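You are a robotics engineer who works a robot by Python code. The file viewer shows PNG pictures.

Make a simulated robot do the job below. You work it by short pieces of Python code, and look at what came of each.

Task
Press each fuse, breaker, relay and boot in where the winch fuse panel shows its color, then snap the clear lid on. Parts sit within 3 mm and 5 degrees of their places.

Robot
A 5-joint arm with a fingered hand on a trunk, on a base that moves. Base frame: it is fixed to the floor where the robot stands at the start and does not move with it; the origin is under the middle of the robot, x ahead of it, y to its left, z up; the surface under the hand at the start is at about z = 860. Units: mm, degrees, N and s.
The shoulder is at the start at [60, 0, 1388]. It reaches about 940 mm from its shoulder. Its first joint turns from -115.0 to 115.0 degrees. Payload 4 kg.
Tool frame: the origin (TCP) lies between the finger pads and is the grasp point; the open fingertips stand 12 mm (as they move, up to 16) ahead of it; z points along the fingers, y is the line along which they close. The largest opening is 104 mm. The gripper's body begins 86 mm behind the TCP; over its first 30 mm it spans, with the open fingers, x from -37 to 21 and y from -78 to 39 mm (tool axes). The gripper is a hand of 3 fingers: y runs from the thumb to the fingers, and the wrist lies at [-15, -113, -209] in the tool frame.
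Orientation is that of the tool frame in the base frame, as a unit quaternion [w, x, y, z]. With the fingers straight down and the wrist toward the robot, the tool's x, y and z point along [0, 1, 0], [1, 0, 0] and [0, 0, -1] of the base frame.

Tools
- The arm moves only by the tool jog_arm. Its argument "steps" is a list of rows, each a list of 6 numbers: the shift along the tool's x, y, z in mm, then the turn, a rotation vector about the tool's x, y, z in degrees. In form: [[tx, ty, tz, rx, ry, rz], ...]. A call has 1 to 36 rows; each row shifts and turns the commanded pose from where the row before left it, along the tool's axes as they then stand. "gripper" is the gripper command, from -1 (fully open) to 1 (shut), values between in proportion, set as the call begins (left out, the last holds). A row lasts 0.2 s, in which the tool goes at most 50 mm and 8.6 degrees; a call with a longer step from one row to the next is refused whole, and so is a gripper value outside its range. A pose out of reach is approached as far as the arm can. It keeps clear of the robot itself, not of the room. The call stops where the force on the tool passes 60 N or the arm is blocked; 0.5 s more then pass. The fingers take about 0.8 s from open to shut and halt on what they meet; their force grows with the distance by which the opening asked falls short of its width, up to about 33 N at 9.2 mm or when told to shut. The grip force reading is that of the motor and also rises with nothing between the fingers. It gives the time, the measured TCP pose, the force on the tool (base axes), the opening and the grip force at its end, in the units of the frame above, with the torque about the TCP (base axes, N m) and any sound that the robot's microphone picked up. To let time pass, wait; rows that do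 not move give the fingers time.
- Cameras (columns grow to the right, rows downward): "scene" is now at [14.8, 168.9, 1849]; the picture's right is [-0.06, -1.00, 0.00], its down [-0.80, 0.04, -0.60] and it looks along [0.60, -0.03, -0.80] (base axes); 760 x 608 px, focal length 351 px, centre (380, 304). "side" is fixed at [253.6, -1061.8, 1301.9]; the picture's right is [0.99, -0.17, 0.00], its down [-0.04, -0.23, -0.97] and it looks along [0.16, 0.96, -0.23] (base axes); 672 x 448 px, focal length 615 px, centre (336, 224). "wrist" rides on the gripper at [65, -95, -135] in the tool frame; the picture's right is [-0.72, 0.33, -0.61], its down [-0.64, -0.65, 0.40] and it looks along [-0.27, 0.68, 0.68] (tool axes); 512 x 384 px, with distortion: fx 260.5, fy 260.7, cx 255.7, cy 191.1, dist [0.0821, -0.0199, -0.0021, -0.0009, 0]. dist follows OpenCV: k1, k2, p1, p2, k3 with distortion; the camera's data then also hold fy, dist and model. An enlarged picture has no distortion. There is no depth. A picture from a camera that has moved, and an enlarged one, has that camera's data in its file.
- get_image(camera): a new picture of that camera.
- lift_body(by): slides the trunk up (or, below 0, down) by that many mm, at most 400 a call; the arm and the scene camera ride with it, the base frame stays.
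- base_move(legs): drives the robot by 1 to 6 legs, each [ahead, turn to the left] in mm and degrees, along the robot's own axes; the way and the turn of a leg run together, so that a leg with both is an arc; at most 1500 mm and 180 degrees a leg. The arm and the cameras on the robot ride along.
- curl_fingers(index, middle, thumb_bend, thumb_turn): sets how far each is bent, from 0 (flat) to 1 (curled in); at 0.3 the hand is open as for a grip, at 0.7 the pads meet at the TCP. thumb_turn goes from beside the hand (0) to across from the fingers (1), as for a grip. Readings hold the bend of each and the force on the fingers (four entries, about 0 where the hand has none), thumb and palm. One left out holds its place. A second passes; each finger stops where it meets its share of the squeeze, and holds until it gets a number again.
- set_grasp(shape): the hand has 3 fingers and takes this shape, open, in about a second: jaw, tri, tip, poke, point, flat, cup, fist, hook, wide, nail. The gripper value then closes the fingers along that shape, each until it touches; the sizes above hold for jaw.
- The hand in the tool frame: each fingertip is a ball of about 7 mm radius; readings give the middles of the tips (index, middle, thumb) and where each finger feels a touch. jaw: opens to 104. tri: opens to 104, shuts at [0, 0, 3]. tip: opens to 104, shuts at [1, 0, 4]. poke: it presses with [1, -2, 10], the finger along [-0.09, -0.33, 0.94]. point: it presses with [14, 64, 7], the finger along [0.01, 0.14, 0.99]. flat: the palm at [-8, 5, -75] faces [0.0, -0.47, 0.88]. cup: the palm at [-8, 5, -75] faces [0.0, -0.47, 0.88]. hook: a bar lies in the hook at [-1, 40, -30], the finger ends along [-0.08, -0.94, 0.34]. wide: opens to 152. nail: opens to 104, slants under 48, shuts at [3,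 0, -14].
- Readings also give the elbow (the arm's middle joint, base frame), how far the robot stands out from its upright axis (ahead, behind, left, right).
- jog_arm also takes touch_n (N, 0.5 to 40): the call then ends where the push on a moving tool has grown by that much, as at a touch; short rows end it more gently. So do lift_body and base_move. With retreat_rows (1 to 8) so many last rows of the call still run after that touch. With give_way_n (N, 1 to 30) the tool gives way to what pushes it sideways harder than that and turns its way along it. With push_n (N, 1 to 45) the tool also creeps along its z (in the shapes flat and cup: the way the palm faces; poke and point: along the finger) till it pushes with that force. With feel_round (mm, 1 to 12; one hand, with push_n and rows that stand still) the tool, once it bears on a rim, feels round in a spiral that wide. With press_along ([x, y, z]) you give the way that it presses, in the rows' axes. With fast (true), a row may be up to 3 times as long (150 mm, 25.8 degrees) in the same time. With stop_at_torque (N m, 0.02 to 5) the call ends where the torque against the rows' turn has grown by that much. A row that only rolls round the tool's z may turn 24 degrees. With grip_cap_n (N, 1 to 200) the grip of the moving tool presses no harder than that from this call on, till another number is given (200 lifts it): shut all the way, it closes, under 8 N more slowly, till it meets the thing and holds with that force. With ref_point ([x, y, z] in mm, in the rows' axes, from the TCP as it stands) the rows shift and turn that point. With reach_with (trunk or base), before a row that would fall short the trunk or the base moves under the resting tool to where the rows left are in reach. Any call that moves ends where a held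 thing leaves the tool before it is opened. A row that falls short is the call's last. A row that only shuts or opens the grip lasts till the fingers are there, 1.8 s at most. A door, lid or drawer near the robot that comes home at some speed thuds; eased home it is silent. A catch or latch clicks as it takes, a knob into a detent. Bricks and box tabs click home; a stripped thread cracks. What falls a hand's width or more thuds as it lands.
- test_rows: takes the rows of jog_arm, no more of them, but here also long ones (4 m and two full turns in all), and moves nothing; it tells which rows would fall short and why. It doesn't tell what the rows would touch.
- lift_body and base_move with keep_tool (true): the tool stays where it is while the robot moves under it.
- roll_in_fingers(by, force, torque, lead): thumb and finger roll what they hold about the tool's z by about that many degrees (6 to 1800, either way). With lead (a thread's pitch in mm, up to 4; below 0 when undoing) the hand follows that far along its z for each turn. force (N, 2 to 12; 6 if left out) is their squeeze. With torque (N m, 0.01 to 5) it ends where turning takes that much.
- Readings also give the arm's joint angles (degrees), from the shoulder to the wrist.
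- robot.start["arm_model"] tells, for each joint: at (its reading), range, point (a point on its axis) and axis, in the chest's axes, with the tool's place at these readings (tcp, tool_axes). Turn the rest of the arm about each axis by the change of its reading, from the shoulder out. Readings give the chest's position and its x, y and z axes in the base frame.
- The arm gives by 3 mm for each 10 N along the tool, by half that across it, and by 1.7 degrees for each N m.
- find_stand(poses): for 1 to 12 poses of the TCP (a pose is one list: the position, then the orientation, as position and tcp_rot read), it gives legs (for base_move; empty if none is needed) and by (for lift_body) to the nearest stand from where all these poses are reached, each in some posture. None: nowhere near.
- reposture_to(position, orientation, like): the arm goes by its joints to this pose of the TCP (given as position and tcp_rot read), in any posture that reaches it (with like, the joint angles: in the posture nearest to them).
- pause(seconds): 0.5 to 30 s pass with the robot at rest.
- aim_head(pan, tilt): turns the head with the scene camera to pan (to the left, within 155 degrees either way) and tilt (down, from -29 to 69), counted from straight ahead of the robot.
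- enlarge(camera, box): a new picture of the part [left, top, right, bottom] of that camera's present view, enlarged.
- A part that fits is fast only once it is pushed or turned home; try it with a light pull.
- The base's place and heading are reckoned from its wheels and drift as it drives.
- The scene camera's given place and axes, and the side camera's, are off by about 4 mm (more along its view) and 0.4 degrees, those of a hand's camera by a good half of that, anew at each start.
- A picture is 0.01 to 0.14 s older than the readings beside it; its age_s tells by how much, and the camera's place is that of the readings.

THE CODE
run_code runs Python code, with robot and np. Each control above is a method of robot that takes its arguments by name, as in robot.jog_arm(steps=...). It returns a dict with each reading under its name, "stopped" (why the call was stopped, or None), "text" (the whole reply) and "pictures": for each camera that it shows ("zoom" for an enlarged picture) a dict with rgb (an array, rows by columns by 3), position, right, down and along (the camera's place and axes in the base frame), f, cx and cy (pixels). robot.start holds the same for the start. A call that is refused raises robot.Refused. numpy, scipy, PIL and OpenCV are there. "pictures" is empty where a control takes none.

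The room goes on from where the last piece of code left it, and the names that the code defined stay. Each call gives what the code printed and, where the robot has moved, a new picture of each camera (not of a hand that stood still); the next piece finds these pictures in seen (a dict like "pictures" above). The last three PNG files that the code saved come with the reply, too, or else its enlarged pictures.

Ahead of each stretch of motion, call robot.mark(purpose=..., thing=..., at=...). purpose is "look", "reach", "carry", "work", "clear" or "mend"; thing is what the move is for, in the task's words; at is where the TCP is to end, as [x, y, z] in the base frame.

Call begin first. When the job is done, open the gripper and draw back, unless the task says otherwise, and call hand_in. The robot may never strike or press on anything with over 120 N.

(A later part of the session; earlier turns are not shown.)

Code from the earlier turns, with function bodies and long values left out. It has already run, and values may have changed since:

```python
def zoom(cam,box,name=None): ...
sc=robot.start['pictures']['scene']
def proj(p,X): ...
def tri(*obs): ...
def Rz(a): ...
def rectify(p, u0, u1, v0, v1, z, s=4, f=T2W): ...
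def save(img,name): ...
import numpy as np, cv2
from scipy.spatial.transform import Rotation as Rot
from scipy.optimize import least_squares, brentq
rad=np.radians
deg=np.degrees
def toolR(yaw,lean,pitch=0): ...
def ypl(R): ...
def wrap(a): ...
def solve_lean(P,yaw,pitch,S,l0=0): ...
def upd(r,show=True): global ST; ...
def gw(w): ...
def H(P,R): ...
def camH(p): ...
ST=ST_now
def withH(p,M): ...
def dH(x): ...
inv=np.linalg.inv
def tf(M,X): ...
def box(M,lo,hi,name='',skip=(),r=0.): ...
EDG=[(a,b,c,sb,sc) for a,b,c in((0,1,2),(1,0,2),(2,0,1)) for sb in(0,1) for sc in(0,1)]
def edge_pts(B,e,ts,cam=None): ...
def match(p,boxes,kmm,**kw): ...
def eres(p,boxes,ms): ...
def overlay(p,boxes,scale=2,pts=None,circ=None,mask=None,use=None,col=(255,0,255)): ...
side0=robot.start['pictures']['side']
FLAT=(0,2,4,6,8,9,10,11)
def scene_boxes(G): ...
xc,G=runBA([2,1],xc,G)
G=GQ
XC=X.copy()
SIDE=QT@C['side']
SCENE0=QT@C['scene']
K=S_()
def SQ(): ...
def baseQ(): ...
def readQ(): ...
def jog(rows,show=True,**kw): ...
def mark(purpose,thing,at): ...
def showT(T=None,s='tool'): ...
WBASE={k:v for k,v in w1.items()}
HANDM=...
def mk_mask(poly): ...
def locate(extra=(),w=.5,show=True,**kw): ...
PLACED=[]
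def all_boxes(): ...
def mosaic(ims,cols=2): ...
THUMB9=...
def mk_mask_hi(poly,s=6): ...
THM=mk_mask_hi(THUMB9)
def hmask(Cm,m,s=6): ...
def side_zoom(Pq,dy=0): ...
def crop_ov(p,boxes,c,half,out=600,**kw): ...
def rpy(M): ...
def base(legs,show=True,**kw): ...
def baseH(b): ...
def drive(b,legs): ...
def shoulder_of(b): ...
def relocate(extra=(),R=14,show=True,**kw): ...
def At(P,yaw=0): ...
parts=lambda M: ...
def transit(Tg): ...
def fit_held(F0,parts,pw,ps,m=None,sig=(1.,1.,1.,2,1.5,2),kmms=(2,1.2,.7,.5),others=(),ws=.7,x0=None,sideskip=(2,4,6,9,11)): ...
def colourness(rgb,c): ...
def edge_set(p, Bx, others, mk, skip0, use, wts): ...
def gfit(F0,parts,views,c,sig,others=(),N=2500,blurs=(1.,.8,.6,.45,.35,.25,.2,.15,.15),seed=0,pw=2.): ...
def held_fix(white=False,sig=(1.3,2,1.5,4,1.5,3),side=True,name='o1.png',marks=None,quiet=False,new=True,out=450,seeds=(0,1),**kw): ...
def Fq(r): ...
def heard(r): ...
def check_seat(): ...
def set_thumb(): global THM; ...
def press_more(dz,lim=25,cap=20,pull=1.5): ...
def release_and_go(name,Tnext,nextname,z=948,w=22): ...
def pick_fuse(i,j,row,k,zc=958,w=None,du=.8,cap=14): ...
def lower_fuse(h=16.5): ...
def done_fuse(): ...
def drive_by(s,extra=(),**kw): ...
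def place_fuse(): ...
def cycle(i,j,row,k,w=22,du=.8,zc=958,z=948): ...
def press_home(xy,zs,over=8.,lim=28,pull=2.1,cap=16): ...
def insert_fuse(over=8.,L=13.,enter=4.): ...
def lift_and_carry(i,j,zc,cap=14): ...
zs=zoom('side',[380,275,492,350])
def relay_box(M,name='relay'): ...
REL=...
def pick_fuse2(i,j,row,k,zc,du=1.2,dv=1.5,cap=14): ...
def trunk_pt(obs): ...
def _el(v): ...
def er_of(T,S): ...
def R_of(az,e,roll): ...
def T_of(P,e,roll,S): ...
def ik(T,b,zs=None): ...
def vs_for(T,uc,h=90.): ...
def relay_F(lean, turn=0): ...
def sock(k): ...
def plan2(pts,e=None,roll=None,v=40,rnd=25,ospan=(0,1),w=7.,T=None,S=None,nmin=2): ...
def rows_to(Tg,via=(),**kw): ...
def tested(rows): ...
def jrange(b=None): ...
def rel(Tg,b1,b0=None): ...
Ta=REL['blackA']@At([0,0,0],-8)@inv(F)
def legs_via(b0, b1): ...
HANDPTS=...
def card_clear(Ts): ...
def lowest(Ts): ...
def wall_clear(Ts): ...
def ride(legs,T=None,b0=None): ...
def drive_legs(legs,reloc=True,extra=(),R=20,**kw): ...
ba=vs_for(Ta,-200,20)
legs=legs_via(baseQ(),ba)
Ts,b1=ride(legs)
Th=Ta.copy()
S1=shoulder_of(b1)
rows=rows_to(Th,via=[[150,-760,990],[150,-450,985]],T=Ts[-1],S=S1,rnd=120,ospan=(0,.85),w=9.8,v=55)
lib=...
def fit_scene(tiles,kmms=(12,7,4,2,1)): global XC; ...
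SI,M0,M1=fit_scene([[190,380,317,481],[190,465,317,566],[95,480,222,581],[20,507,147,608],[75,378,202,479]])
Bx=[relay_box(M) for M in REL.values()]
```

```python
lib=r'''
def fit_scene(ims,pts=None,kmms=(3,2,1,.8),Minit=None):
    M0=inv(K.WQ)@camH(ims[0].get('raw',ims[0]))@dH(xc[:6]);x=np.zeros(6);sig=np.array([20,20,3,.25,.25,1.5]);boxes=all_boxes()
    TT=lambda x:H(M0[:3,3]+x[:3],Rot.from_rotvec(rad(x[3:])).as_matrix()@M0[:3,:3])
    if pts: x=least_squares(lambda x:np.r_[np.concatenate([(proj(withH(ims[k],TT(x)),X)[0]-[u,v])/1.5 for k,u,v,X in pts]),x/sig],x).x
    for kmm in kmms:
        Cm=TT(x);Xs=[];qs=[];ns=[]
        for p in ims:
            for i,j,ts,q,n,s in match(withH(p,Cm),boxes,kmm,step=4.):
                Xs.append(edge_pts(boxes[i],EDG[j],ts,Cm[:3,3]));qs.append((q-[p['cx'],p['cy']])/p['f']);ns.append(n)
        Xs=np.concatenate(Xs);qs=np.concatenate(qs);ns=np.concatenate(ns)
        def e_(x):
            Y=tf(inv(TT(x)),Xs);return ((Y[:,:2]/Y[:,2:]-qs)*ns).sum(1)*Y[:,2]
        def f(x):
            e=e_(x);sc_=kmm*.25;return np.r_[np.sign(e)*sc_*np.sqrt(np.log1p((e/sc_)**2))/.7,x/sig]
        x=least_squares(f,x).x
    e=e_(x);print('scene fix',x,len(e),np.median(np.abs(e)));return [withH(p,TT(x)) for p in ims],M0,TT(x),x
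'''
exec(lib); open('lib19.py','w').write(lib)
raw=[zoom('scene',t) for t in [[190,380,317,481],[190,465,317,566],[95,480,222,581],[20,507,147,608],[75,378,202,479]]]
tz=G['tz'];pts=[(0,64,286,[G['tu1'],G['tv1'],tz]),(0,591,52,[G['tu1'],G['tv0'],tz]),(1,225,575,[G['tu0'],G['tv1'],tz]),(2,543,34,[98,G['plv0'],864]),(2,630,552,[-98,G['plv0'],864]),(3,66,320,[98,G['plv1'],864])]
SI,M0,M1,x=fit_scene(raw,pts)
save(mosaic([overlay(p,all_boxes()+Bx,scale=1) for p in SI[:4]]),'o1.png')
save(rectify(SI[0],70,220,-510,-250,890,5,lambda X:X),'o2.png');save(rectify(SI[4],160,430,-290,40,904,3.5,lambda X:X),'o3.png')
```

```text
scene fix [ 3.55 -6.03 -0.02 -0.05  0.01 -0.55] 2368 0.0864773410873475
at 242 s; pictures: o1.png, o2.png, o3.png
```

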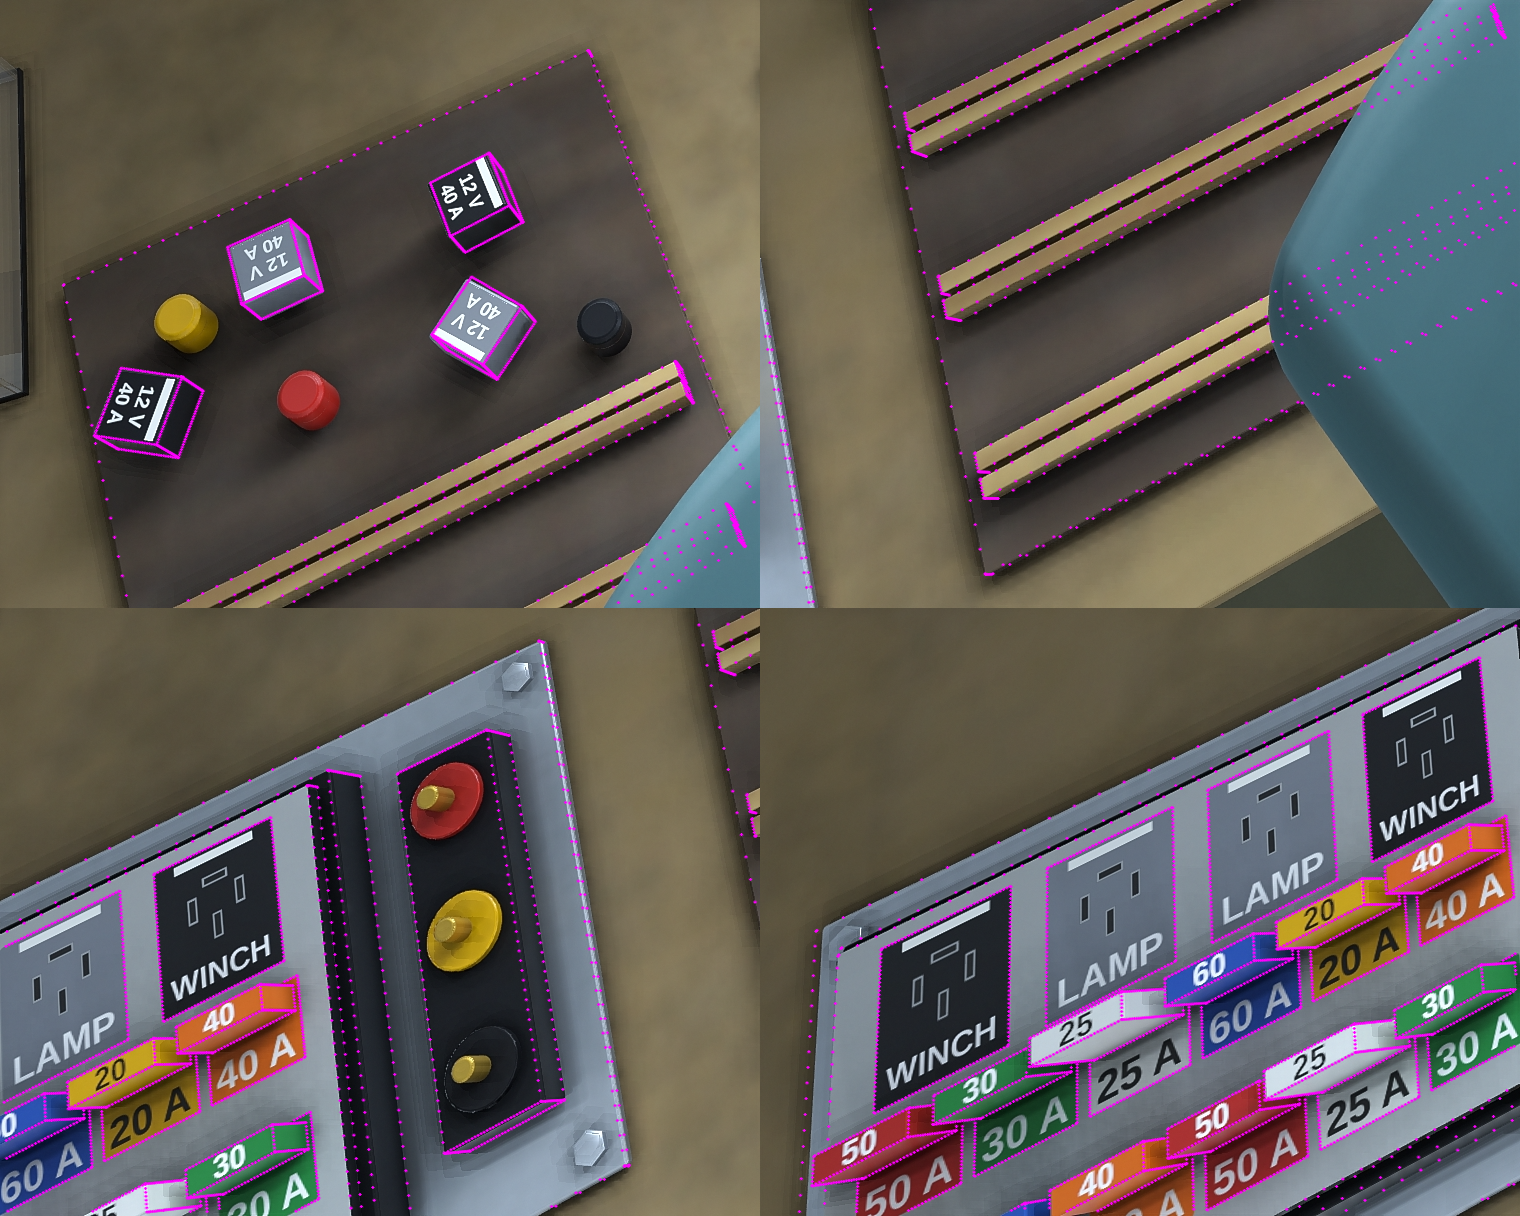

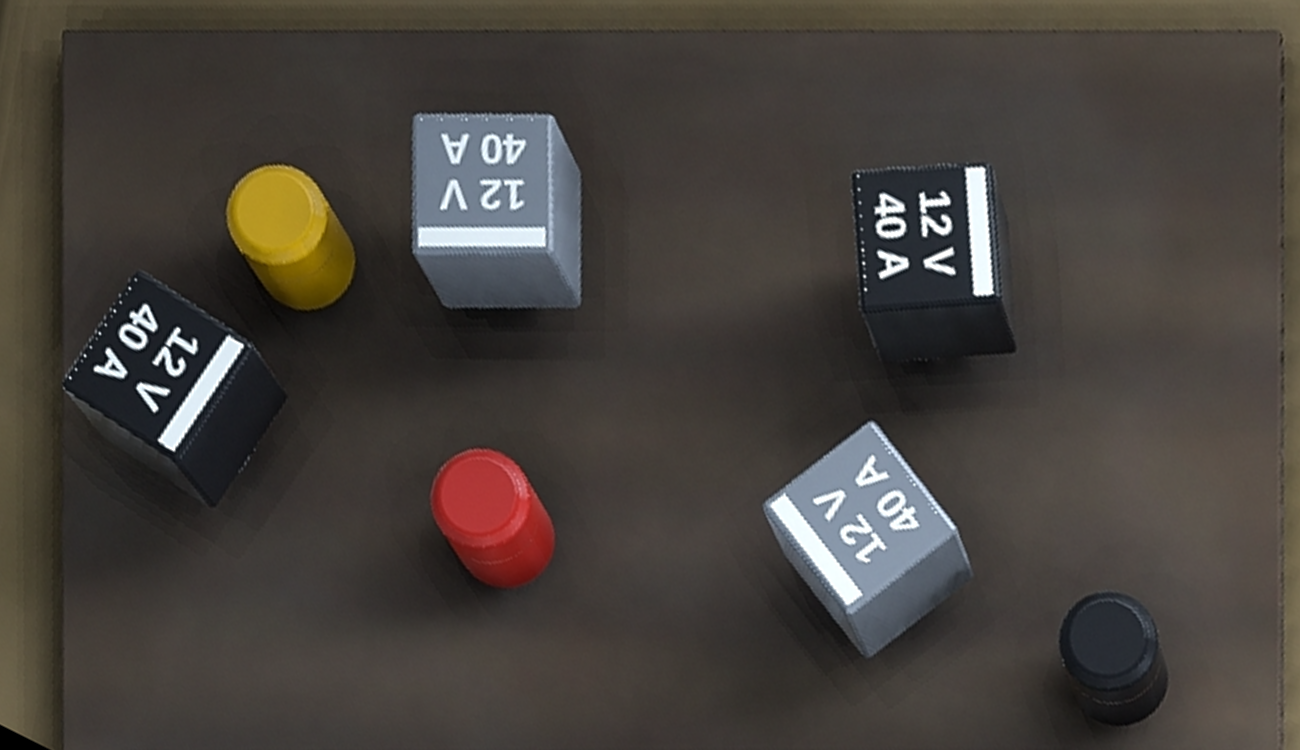

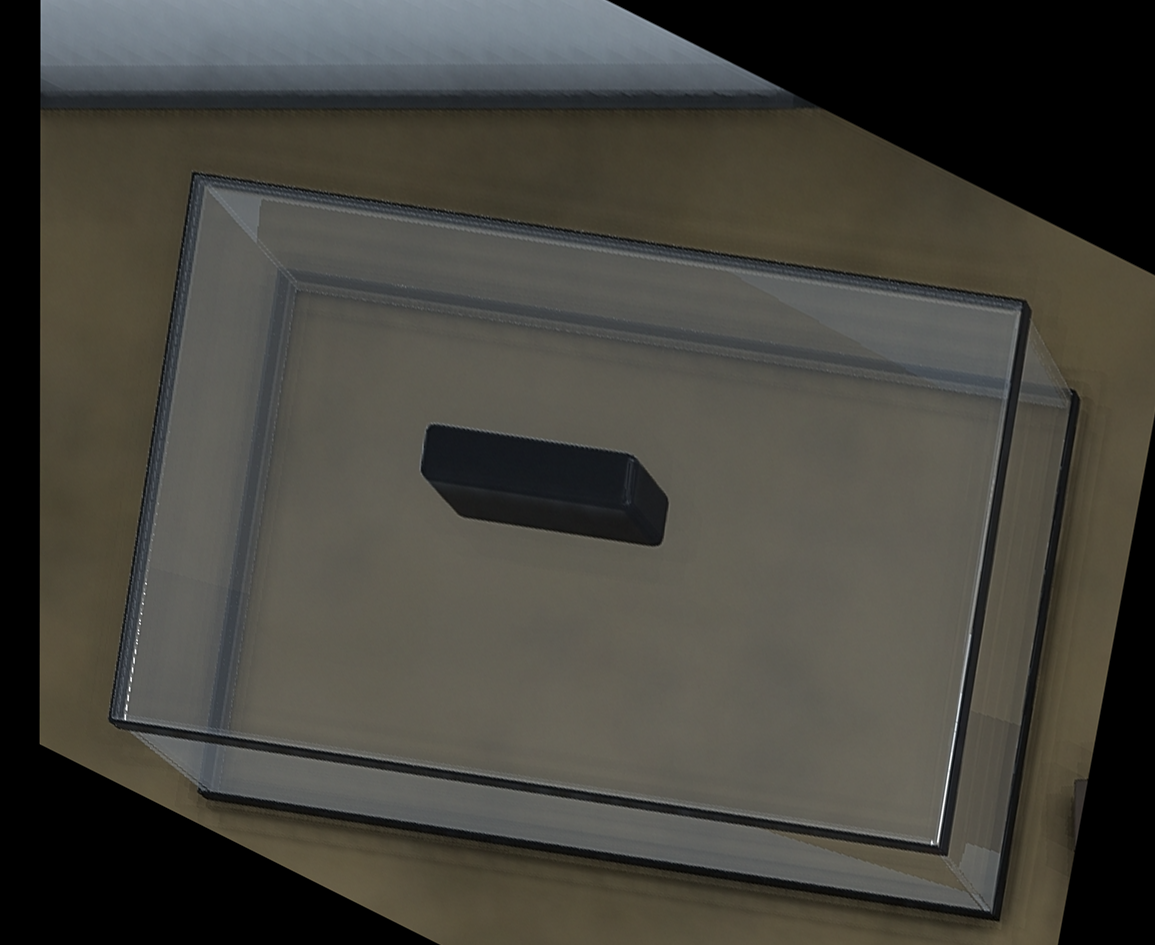

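```python
def apply_corr(M0,M1):
    Cc=M1@inv(M0);a=np.arctan2(Cc[1,0]-Cc[0,1],Cc[0,0]+Cc[1,1]);ref=np.array([50,-300,880.]);t=tf(Cc,ref)[0]-Rz(a)@ref;t[2]=0
    K.WQ=K.WQ@inv(H(t,Rz(a)));K.T=readQ()
apply_corr(M0,M1);print(baseQ())
def fit_free(M,views,mk,sig=(2,2,.3,.05,.05,3),kmms=(2,1,.6),others=()):
    x=np.zeros(6)
    for kmm in kmms:
        Bx=mk(M@dH(x));n=len(Bx);names={B['name'] for B in Bx};MS=[match(p,Bx+list(others),kmm,step=1.5,use=lambda s:s in names) for p in views]
        def f(x):
            e=np.concatenate([eres(p,mk(M@dH(x)),ms) for p,ms in zip(views,MS)]);f.e=e;sc_=kmm*.3
            return np.r_[np.sign(e)*sc_*np.sqrt(np.log1p((e/sc_)**2))/.4,x/np.array(sig)]
        x=least_squares(f,x).x
    return M@dH(x),x,np.median(np.abs(f.e))
for nm in REL:
    oth=[relay_box(M,'o') for k,M in REL.items() if k!=nm]
    M,x,e=fit_free(REL[nm],[SI[0],withH(zs,SIDE)],lambda M:[relay_box(M)],others=oth);REL[nm]=M;print(nm,M[:3,3],deg(np.arctan2(M[1,0],M[0,0])),x,e)
LIDV=SI[4];TRAYV=SI[0];STUDV=SI[2]
ONTRAY=dict(REL)
def all_boxes(): return scene_boxes(G)+PLACED+[relay_box(M,'loose') for M in ONTRAY.values()]
Ta=REL['blackA']@At([0,0,0],-8)@inv(relay_F(6,0));showT(Ta,'grasp');print(ik(Ta,baseQ()))
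```

```text
[-192.81 -686.4    18.63]
blackA [ 141.16 -285.81  878.85] -123.93461594539622 [-0.69 -0.39 -0.45  0.01  0.02  0.37] 0.20795554754120102
greyA [ 176.74 -350.06  879.56] -179.73061878761243 [ 0.96  0.66  0.26  0.   -0.01  0.27] 0.09967457002440498
greyB [ 111.15 -424.2   878.84] 128.10691408662305 [ 1.05 -0.94 -0.46 -0.01 -0.01  2.11] 0.14852461380931312
blackB [ 166.47 -437.41  878.77] -86.29786157319501 [-1.18  0.23 -0.53  0.01  0.01  0.7 ] 0.17274222123179078
grasp [ 141.64 -287.32  898.35] [-131.93    6.      0.02]
[ -37.67   88.25   53.85   75.3  -169.82  652.59    0.2 ]
at 242 s; pictures: none, as the robot has not moved
```

```python
Th=Ta.copy();Th[2,3]=950
rows=rows_to(Th,via=[[150,-760,990],[150,-450,985]],rnd=120,ospan=(0,.85),w=9.8,v=55);print(len(rows),tested(rows),card_clear(K.poses),lowest(K.poses));print(jrange())
assert len(rows)<=36 and card_clear(K.poses)>40
mark('reach','black relay',Ta[:3,3])
r=jog(rows,fast=True,gripper=gw(42));showT();print(r['joint angles'],r['fingertips'])
```

```text
35 every row is in reach 56.712315125546496 934.0424794413702
[[ -37.77   49.08   62.61  -44.45 -169.82  328.66   -0.  ]
 [  75.21   79.54  136.16   75.25   20.65  631.78    0.  ]]
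t 250.5 read [ 144.51 -286.23  950.3 ] [-131.7     5.84   -0.05] F [-0.07  0.29  0.  ] w 39.8 ff 0.1 stop None []
tool [ 141.64 -287.32  950.  ] [-131.61    6.2     0.17]
[-37.6, 79.6, 0.0, 62.4, 0.0, 75.4, -170.2] [[5.9, 27.7, 4.3], [-11.0, 28.0, 3.8], [-0.3, -28.7, 3.5]]
at 251 s; pictures: scene, wrist, side
```

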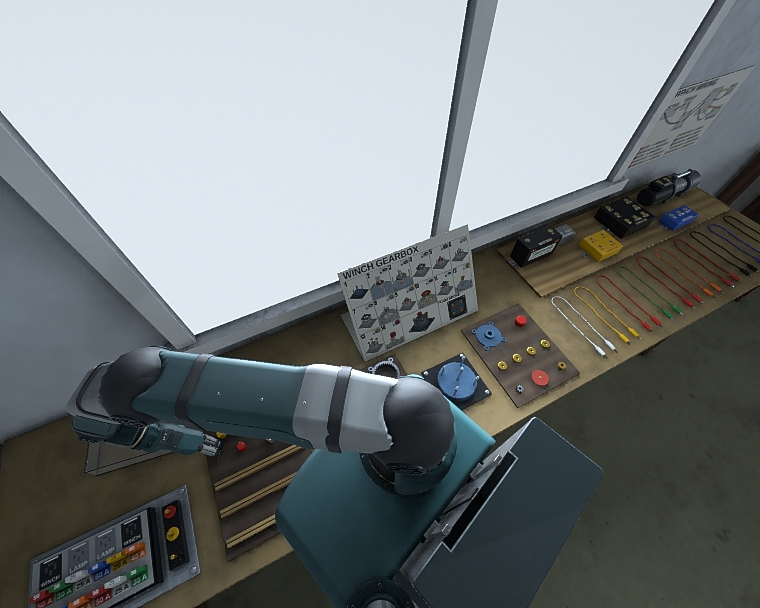

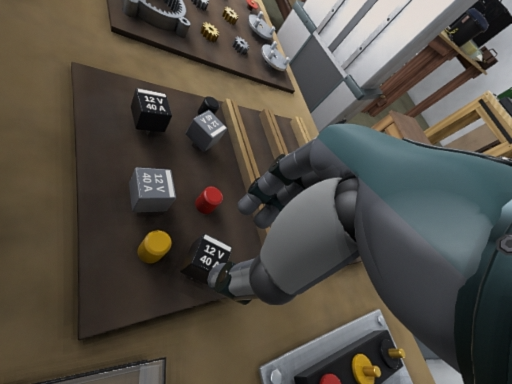

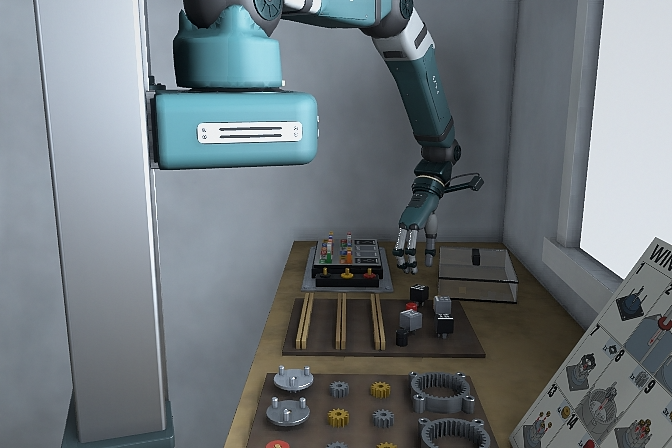

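```python
MASK=np.maximum(mk_mask(HANDM),mk_mask([(203,278),(210,262),(250,255),(300,280),(285,310),(240,306),(215,295)]))
K.T=readQ();relocate(R=6)
M,x,e=fit_free(REL['blackA'],[withH(zoom('wrist',[165,215,265,290]),K.T@XC)],lambda M:[relay_box(M)],sig=(1,1,.1,.05,.05,1));print(x,e)
def descend_grip(Ta,nm,cap=14,zvia=24,**kw):
    y,l,p=ypl(Ta[:3,:3]);g=Ta[:3,3];l=solve_lean(g,y,0,SQ(),l);Tg=H(g,toolR(y,l,0));print('ik',ik(Tg,baseQ()))
    assert abs(ik(Tg,baseQ())[4])<171.5
    mark('reach',nm,g);jog(rows_to(Tg,via=[g+[0,0,zvia]],v=14,rnd=10,ospan=(0,.6)),**kw)
    assert abs(np.linalg.norm(ST['wrist_force']))<3.5 and max(ST['finger forces'])<1,'touched something'
    r=jog([[0]*6],gripper=1,grip_cap_n=cap);print(r['finger forces'],r['fingertips'])
descend_grip(Ta,'black relay')
del ONTRAY['blackA']
pw=zoom('wrist',[185,190,295,272]);ps=side_zoom(K.T[:3,3]);save(mosaic([cv2.resize(pw['rgb'],None,fx=1.4,fy=1.4),ps['rgb']]),'o1.png')
```

```text
coarse (7.61, np.float64(-4.5), np.float64(3.0), 0)
fix [-0.22 -1.31 -0.58  0.26 -0.12  0.01] (726, 0.172, 0.62)
tool [ 139.79 -284.55  949.72] [-131.69    5.77    0.22]
[-0.16  0.28 -0.   -0.   -0.   -1.14] 0.10935219962839934
ik [ -37.29   88.63   53.15   75.63 -170.13  654.1     0.  ]
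t 252.1 read [ 141.33 -287.57  898.9 ] [-132.11    6.01   -0.34] F [ 0.02 -0.1   0.1 ] w 39.8 ff 0.1 stop None []
t 253.2 read [ 141.26 -287.28  899.  ] [-132.1     6.05   -0.18] F [-0.05 -0.22  1.2 ] w 23.1 ff 13.9 stop None ['mean force: [0.18, -0.16, 0.26]', 'touch: [[5.9, 11.7, 3.9], [-11.3, 13.6, 3.7], [1.1, -16.0, 3.1]]']
[5.5, 3.1, 0.1, 0.1, 8.8, 0.1] [[5.6, 16.4, 4.5], [-10.2, 17.7, 4.1], [0.6, -21.0, 2.3]]
at 253 s; pictures: scene, wrist, side, o1.png
```

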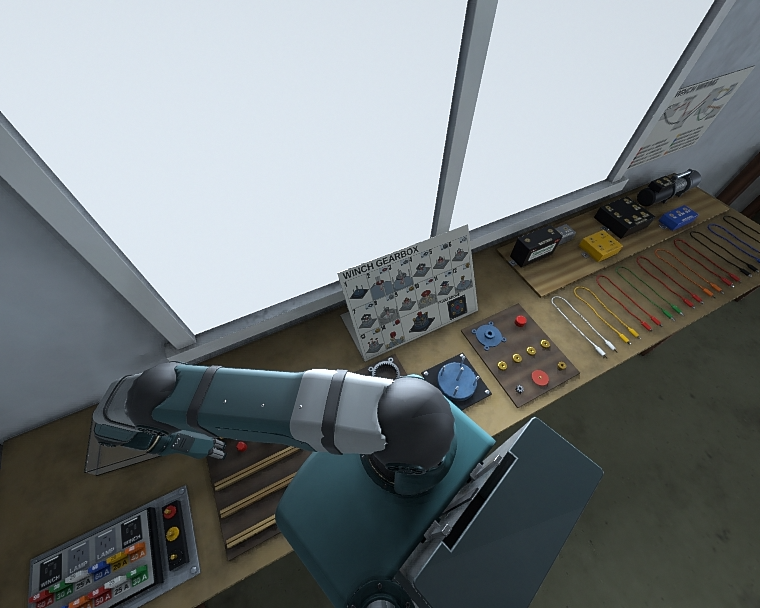

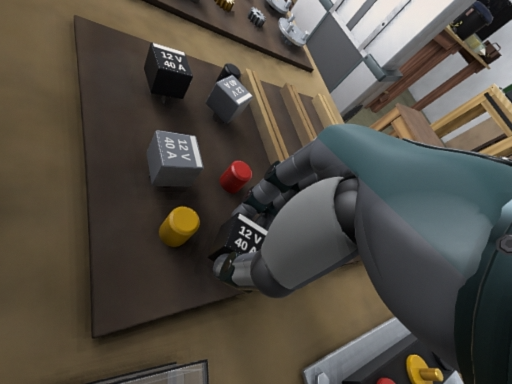

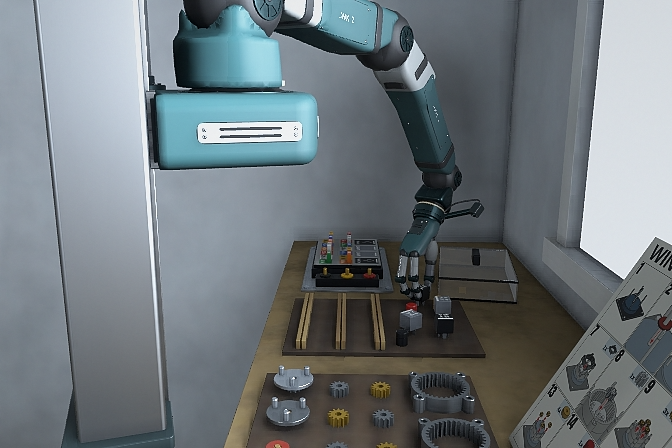

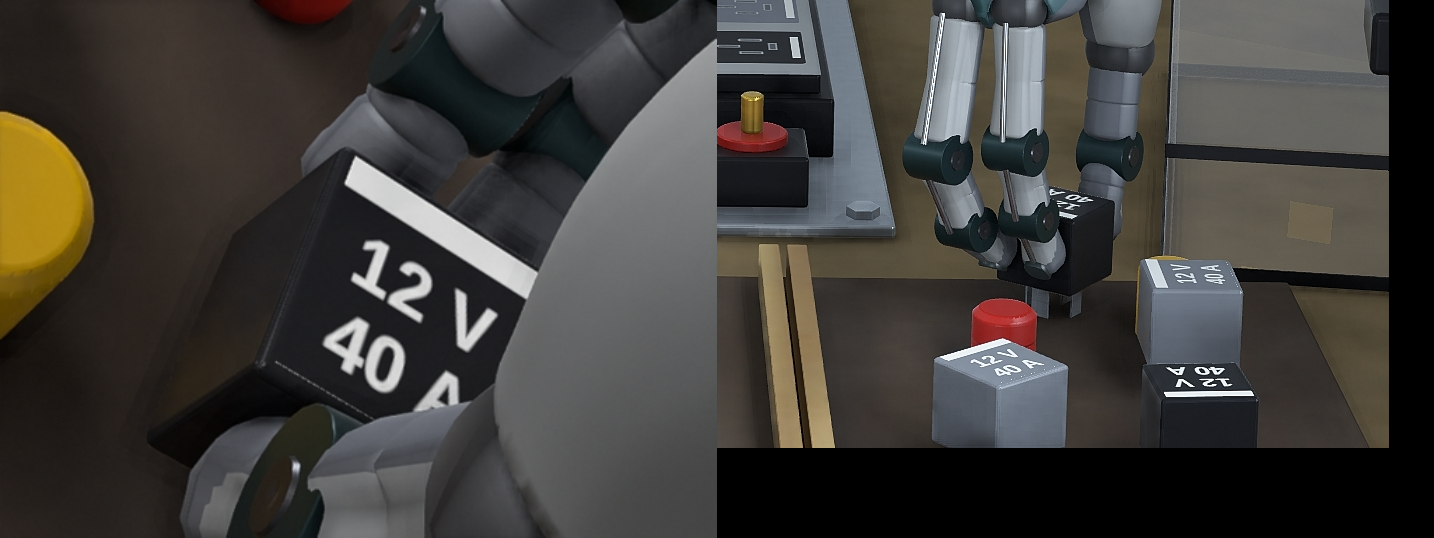

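```python
lib=r'''
PALM=[(259,252),(262,235),(268,222),(280,205),(512,150),(512,384),(300,384),(259,270)]
def set_thumb():
    global THM
    a=proj(withH(WBASE,XC),[0,-9.3,2.])[0];b=proj(withH(WBASE,XC),ST['fingertips'][2])[0]
    THM=np.maximum(mk_mask_hi(np.array(THUMB9[:9]+[(330,235),(330,300),(225,268)])+(b-a)),mk_mask_hi(PALM))
PL=12.
def relay_parts(M):
    B=[relay_box(M,'held'),box(M,[9.4,-12.7,25.],[13.1,12.7,25.02],'stripe',skip=FLAT)]
    for lo,hi in (([8,-3.15],[8.8,3.15]),([-3.15,8],[3.15,8.8]),([-3.15,-8.8],[3.15,-8]),([-11.55,-.4],[-5.25,.4])):
        B.append(box(M,lo+[-PL],hi+[0],'blade',skip=(1,3,5,7)))
    return B
def relay_fix(side=True,sig=(1.3,1.5,1.5,3,2.5,4),name='o1.png',marks=None,seeds=(0,1),new=True,out=520,sidewts={}):
    set_thumb()
    if new: K.pw=zoom('wrist',[190,200,290,275]);K.ps=side_zoom(K.T[:3,3],4)
    pw,ps=K.pw,K.ps;near=[B for B in all_boxes() if B['name'] in('placed','face','loose')];piv=H([0,0,17.],np.eye(3));pp=lambda M:relay_parts(M@inv(piv));Cm=K.T@XC
    views=[dict(p=withH(pw,Cm),mask=hmask(Cm,THM),use=lambda s:s in('held','blade','stripe'))]
    if side: views.append(dict(p=withH(ps,SIDE),use=lambda s:s in('held','stripe','blade'),w=.7,wts={('blade',j):.4 for j in range(12)}))
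    rs=sorted([gfit(K.F@piv,pp,views,K.c,sig,near,seed=s,N=2000) for s in seeds],key=lambda r:-r[3])
    F,x,q,sc_=rs[0];K.F=F@inv(piv);M=K.T@K.F
    print('held',x,q,round(sc_),'base',M[:3,3],'tip',tf(M,[0,0,-PL])[0],'rpy',rpy(M),'2nd',rs[-1][1]-x)
    c=tf(M,[0,0,10])[0];Bx=relay_parts(M)+near;u_=lambda s:s in('held','blade','stripe')
    save(mosaic([crop_ov(withH(pw,Cm),Bx,c,30,out,use=u_,pts=marks,mask=hmask(Cm,THM)),crop_ov(withH(ps,SIDE),Bx,c,34,out,use=u_,pts=marks)]),name)
    return M
def heldr(): return [box(K.F,[-14,-14,-12],[14,14,25])]
def sockmarks(s): return np.array([s+d for d in([8.4,3.15,0],[8.4,-3.15,0],[3.15,8.4,0],[-3.15,8.4,0],[3.15,-8.4,0],[-3.15,-8.4,0],[-11.55,0,0],[-5.25,0,0])])
'''
exec(lib); open('lib20.py','w').write(lib)
K.c='k';K.nm='black relay';K.sl=sock(3);K.white=False
K.F=inv(K.T)@REL['blackA']@At([0,0,0],-5)
locate(heldr(),kmms=(2.5,1.2,.6));M=relay_fix(sig=(1.5,1.5,1,2,2,4),out=650);print('yaw',deg(np.arctan2(M[1,0],M[0,0])),'in hand',ypl(inv(K.F)[:3,:3]))
```

```text
fix [-0.01 -0.14 -0.32  0.07  0.06  0.1 ] (531, 0.142, 0.65)
tool [ 141.63 -287.47  898.03] [-131.98    5.73   -0.01]
held [-2.3   0.29  0.92  0.77  0.91  0.61] [0.54 0.36] 227 base [ 143.15 -284.26  879.45] tip [ 143.39 -284.19  867.46] rpy [   1.43   -0.26 -128.23] 2nd [ 0.   -0.    0.    0.    0.02  0.03]
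yaw -128.22966650776047 in hand (np.float64(-3.738604448011162), np.float64(5.09643399000783), np.float64(-0.9996927929300794))
at 253 s; pictures: o1.png
```

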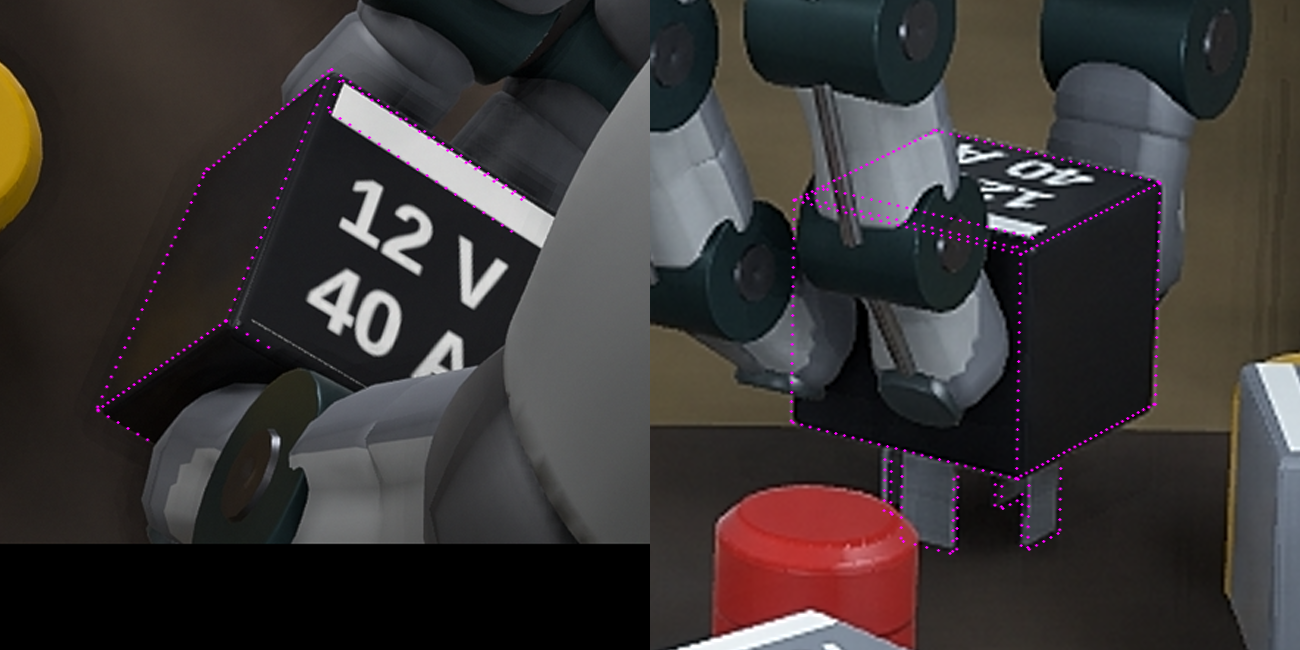

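```python
PL=11.5
def relay_parts(M):
    B=[relay_box(M,'held'),box(M,[9.1,-12.7,25.],[12.9,12.7,25.02],'stripe',skip=FLAT)]
    for lo,hi in (([8,-3.15],[8.8,3.15]),([-3.15,8],[3.15,8.8]),([-3.15,-8.8],[3.15,-8]),([-11.55,-.4],[-5.25,.4])):
        B.append(box(M,lo+[-PL],hi+[0],'blade',skip=(1,3,5,7)))
    return B
Fn=K.F@At([0,0,0],-2.5)
Tb=At(K.sl)@inv(Fn);Tb[2,3]=975;bb=vs_for(Tb,-312,78);Tn=rel(Tb,bb);print(bb,Tn[:3,3],ik(Tb,bb))
p0=K.T[:3,3].copy()
rows=rows_to(Tn,via=[p0+[0,0,75],[145,-450,990],[145,-760,990]],rnd=60,ospan=(.1,1),w=10.5,v=55)
print(len(rows),tested(rows[:36]),card_clear(K.poses),lowest(K.poses[3:]),[np.round(T[:3,3]).tolist() for T in K.poses[:6]]);print(jrange())
legs=legs_via(baseQ(),bb);Ts,b1=ride(legs,T=Tn);print(legs,card_clear(Ts),wall_clear(Ts))
```

```text
[-312.   -191.48   78.  ] [  86.69 -942.8   975.  ] [ 72.66  59.71 138.57 -56.57   8.24 315.67  -0.  ]
32 every row is in reach 64.08694879576402 958.0752326836915 [[142.0, -287.0, 898.0], [142.0, -287.0, 916.0], [142.0, -291.0, 951.0], [142.0, -328.0, 976.0], [143.0, -364.0, 981.0], [144.0, -395.0, 984.0]]
[[ -37.31   49.05   53.26  -56.57 -170.2   294.58   -0.  ]
 [  72.66   88.61  142.43   75.52    8.24  653.86    0.  ]]
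[[-251.68226190458049, 0], [0, 59.2980430054414], [587.7666258602342, 0]] 125.52243152285735 239.9972438415105
at 253 s; pictures: scene, wrist, side
```

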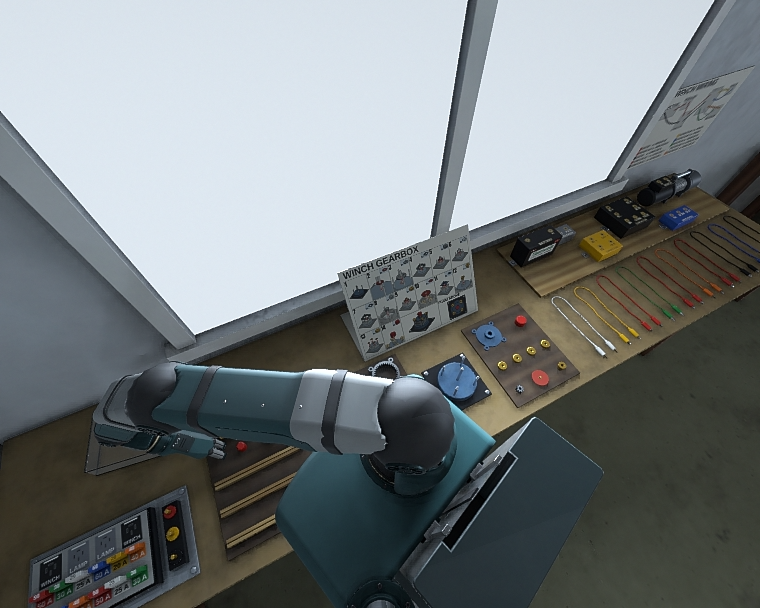

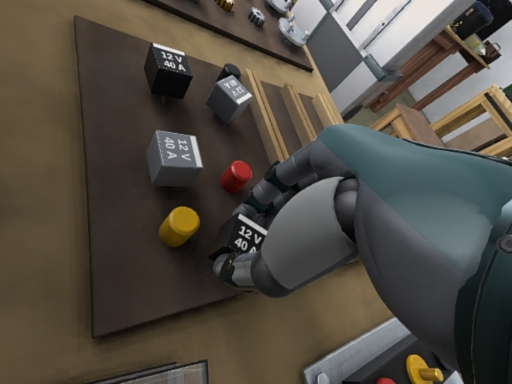

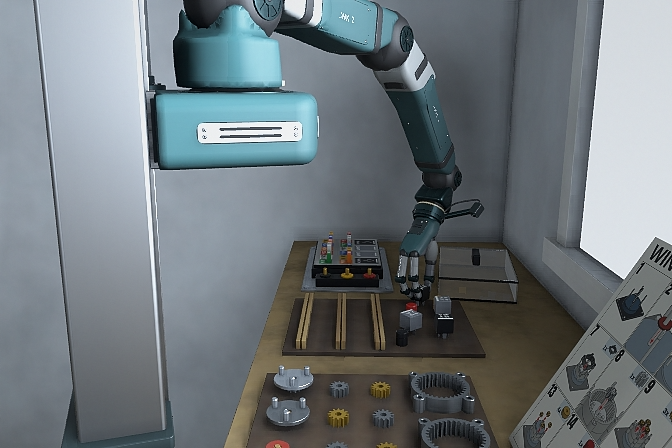

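```python
rows=rows_to(Tn,via=[p0+[0,0,80],[145,-450,990],[145,-760,990]],rnd=45,ospan=(.1,1),w=10,v=42);print(len(rows));assert len(rows)<=35
mark('carry',K.nm,Tb[:3,3])
r=jog([[0]*6]+rows,fast=True);print(r['finger forces'],r['fingertips'],r['joint angles'])
M=relay_fix(side=False,sig=(1.3,1.5,1,3,2.5,4),out=600);print('in hand',ypl(inv(K.F)[:3,:3]),inv(K.F)[:3,3])
```

```text
34
t 260.7 read [  87.56 -944.76  979.5 ] [-60.49   5.    -1.52] F [-0.53  0.08 -1.2 ] w 21.4 ff 14.1 stop None ['touch: [[5.3, 12.7, 4.2], [-12.4, 13.3, 3.6], [-0.5, -14.5, 2.8]]']
!! reading differs from reckoning by 4.983978112124149
[8.1, 5.2, 0.0, 0.1, 13.4, 0.0] [[5.7, 17.0, 4.4], [-10.2, 17.7, 4.1], [-0.5, -20.1, 3.5]] [72.8, 58.6, 0.0, 139.0, 0.0, -56.3, 8.1]
Traceback (most recent call last):
  File "code72", line 5, in <module>
    M=relay_fix(side=False,sig=(1.3,1.5,1,3,2.5,4),out=600);print('in hand',ypl(inv(K.F)[:3,:3]),inv(K.F)[:3,3])
  File "code2", line 10, in zoom
    p=robot.enlarge(camera=cam,box=[float(x) for x in box])['pictures']['zoom']
      ~~~~~~~~~~~~~^^^^^^^^^^^^^^^^^^^^^^^^^^^^^^^^^^^^^^^^
Refused: 492.2609920426593 is not a number from 0 to 448
at 261 s; pictures: scene, wrist, side, 890_zoom.png
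```

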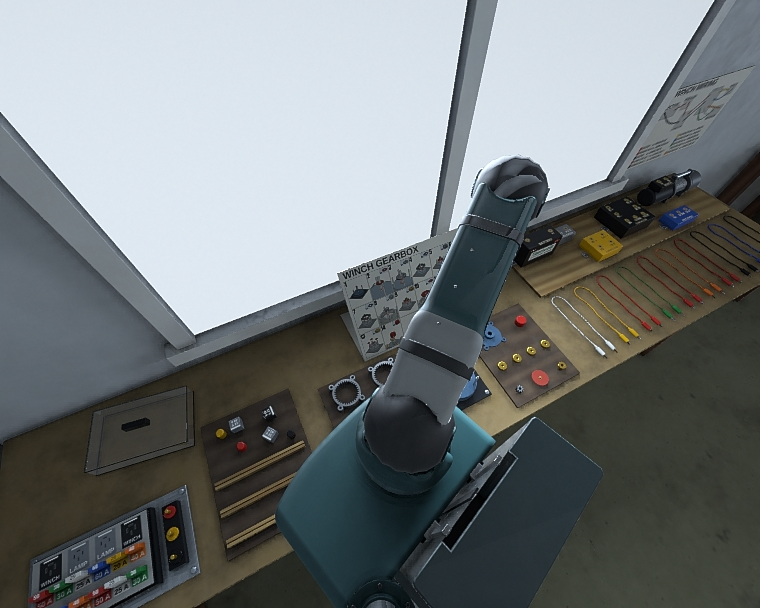

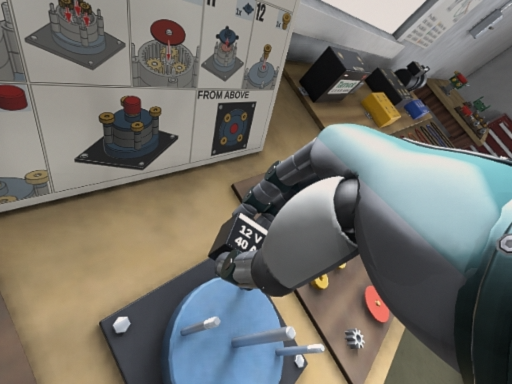

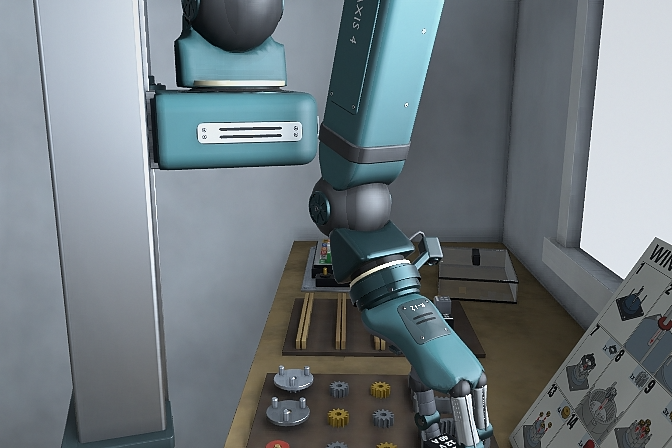

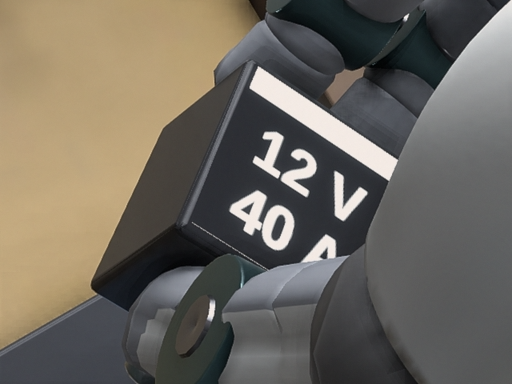

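```python
def side_zoom(Pq,dy=0):
    c=proj(withH(side0,SIDE),Pq)[0];c=np.clip(c+[0,dy],[56,37.4],[616,410.6]);return zoom('side',[c[0]-56,c[1]-37.3,c[0]+56,c[1]+37.3])
M=relay_fix(side=False,sig=(1.3,1.5,1,3,2.5,4),out=600);print('in hand',ypl(inv(K.F)[:3,:3]),inv(K.F)[:3,3])
save(cv2.resize(sc['rgb'][355:440,595:695],None,fx=8,fy=8,interpolation=cv2.INTER_CUBIC),'o2.png')
zg=withH(zoom('wrist',[160,260,325,384]),K.T@XC);save(zg['rgb'],'o3.png')
```

```text
held [ 0.75 -0.35 -0.06  0.43  0.14 -0.3 ] [0.7] 137 base [  85.24 -943.56  960.81] tip [  85.33 -943.59  949.31] rpy [  0.09  -0.49 -57.06] 2nd [-0.    0.   -0.01  0.02 -0.02 -0.01]
in hand (np.float64(-3.427413542480936), np.float64(4.672804852964142), np.float64(-1.1615116786897581)) [ 2.4   1.4  18.67]
at 261 s; pictures: o1.png, o2.png, o3.png
```

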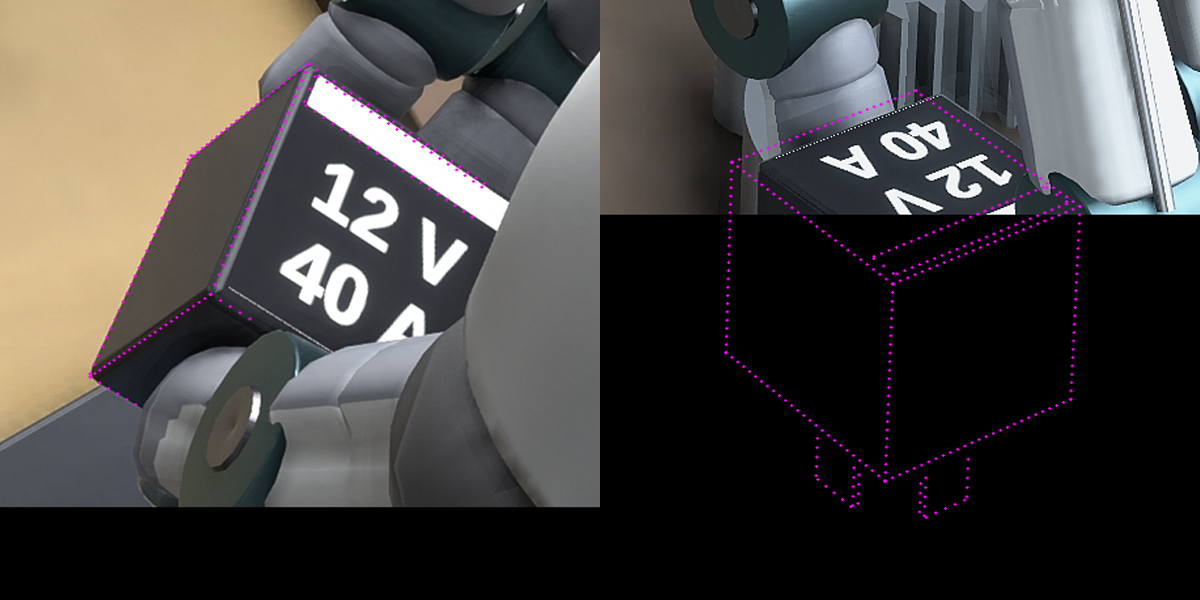

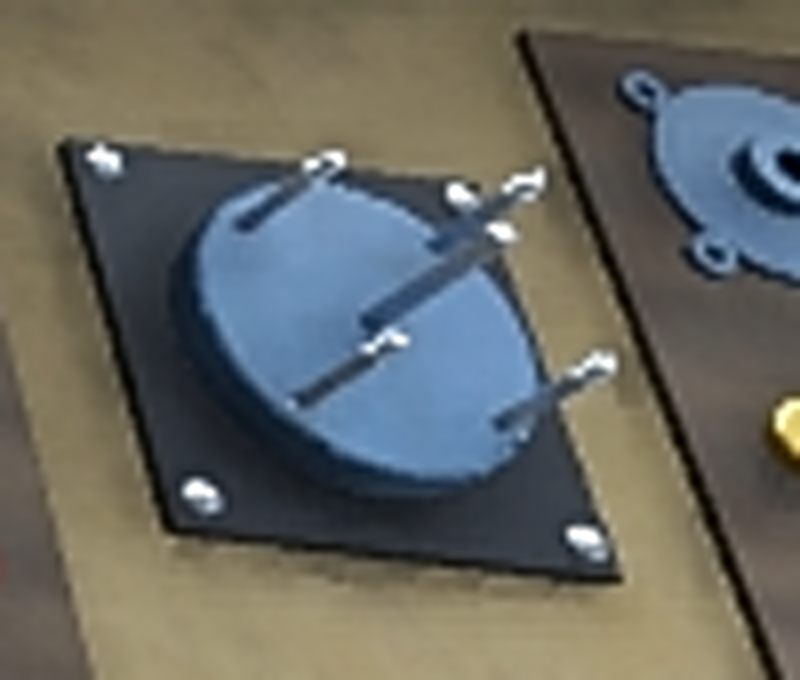

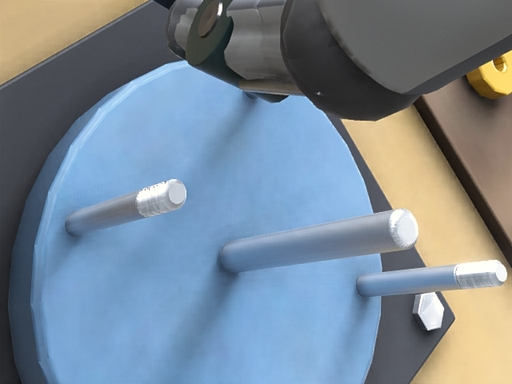

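```python
p=withH(sc,SCENE0)
SH=[tri((p,657.5,384),(zg,403,228)),tri((p,636.9,375.3),(zg,176,192)),tri((p,670.4,400.3),(zg,498,272))];print(SH)
c=SH[0][0];a=SH[1][0]-c;SHAFTS=[c]+[np.r_[(c+Rz(k*np.pi/2)@a)[:2],SH[1][0][2]] for k in range(4)];print(np.array(SHAFTS))
Tb=At(K.sl)@inv(K.F);Tb[2,3]=975;bb=vs_for(Tb,-312,78);legs=legs_via(baseQ(),bb);print(bb,legs)
def ride(legs,T=None,b0=None,n=40):
    T=K.T if T is None else T;b=baseQ() if b0 is None else b0;Tr=inv(baseH(b))@T;out=[]
    for s,t in legs:
        for f in np.linspace(0,1,n): out.append(baseH(drive(b,[[s*f,t*f]]))@Tr)
        b=drive(b,[[s,t]])
    return out,b
Ts,b1=ride(legs);print(Ts[-1][:3,3])
for s in SHAFTS: print(s,min(np.linalg.norm((T@K.F)[:2,3]-s[:2]) for T in Ts),tf(K.T@K.F,[0,0,-PL])[0][2]-s[2])
```

```text
[(array([  19.  , -946.75,  969.1 ]), array([0.03, 0.03])), (array([  50.93, -916.15,  947.47]), array([0.16, 0.16])), (array([ -14.27, -980.47,  949.14]), array([0.22, 0.22]))]
[[  19.   -946.75  969.1 ]
 [  50.93 -916.15  947.47]
 [ -11.6  -914.82  947.47]
 [ -12.92 -977.35  947.47]
 [  49.6  -978.67  947.47]]
[-312.   -173.71   78.  ] [[-256.18961987491195, 0], [0, 59.29233738184604], [608.0579447037143, 0]]
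[ 54.9  -62.09 979.5 ]
[  19.   -946.75  969.1 ] 18.329402543906177 -19.794256832150154
[  50.93 -916.15  947.47] 37.061130261460576 1.8399431497978185
[ -11.6  -914.82  947.47] 58.34991658675875 1.8399431497978185
[ -12.92 -977.35  947.47] 1.3973804599754316 1.8399431497978185
[  49.6  -978.67  947.47] 21.845684576016712 1.8399431497978185
at 261 s; pictures: none, as the robot has not moved
```

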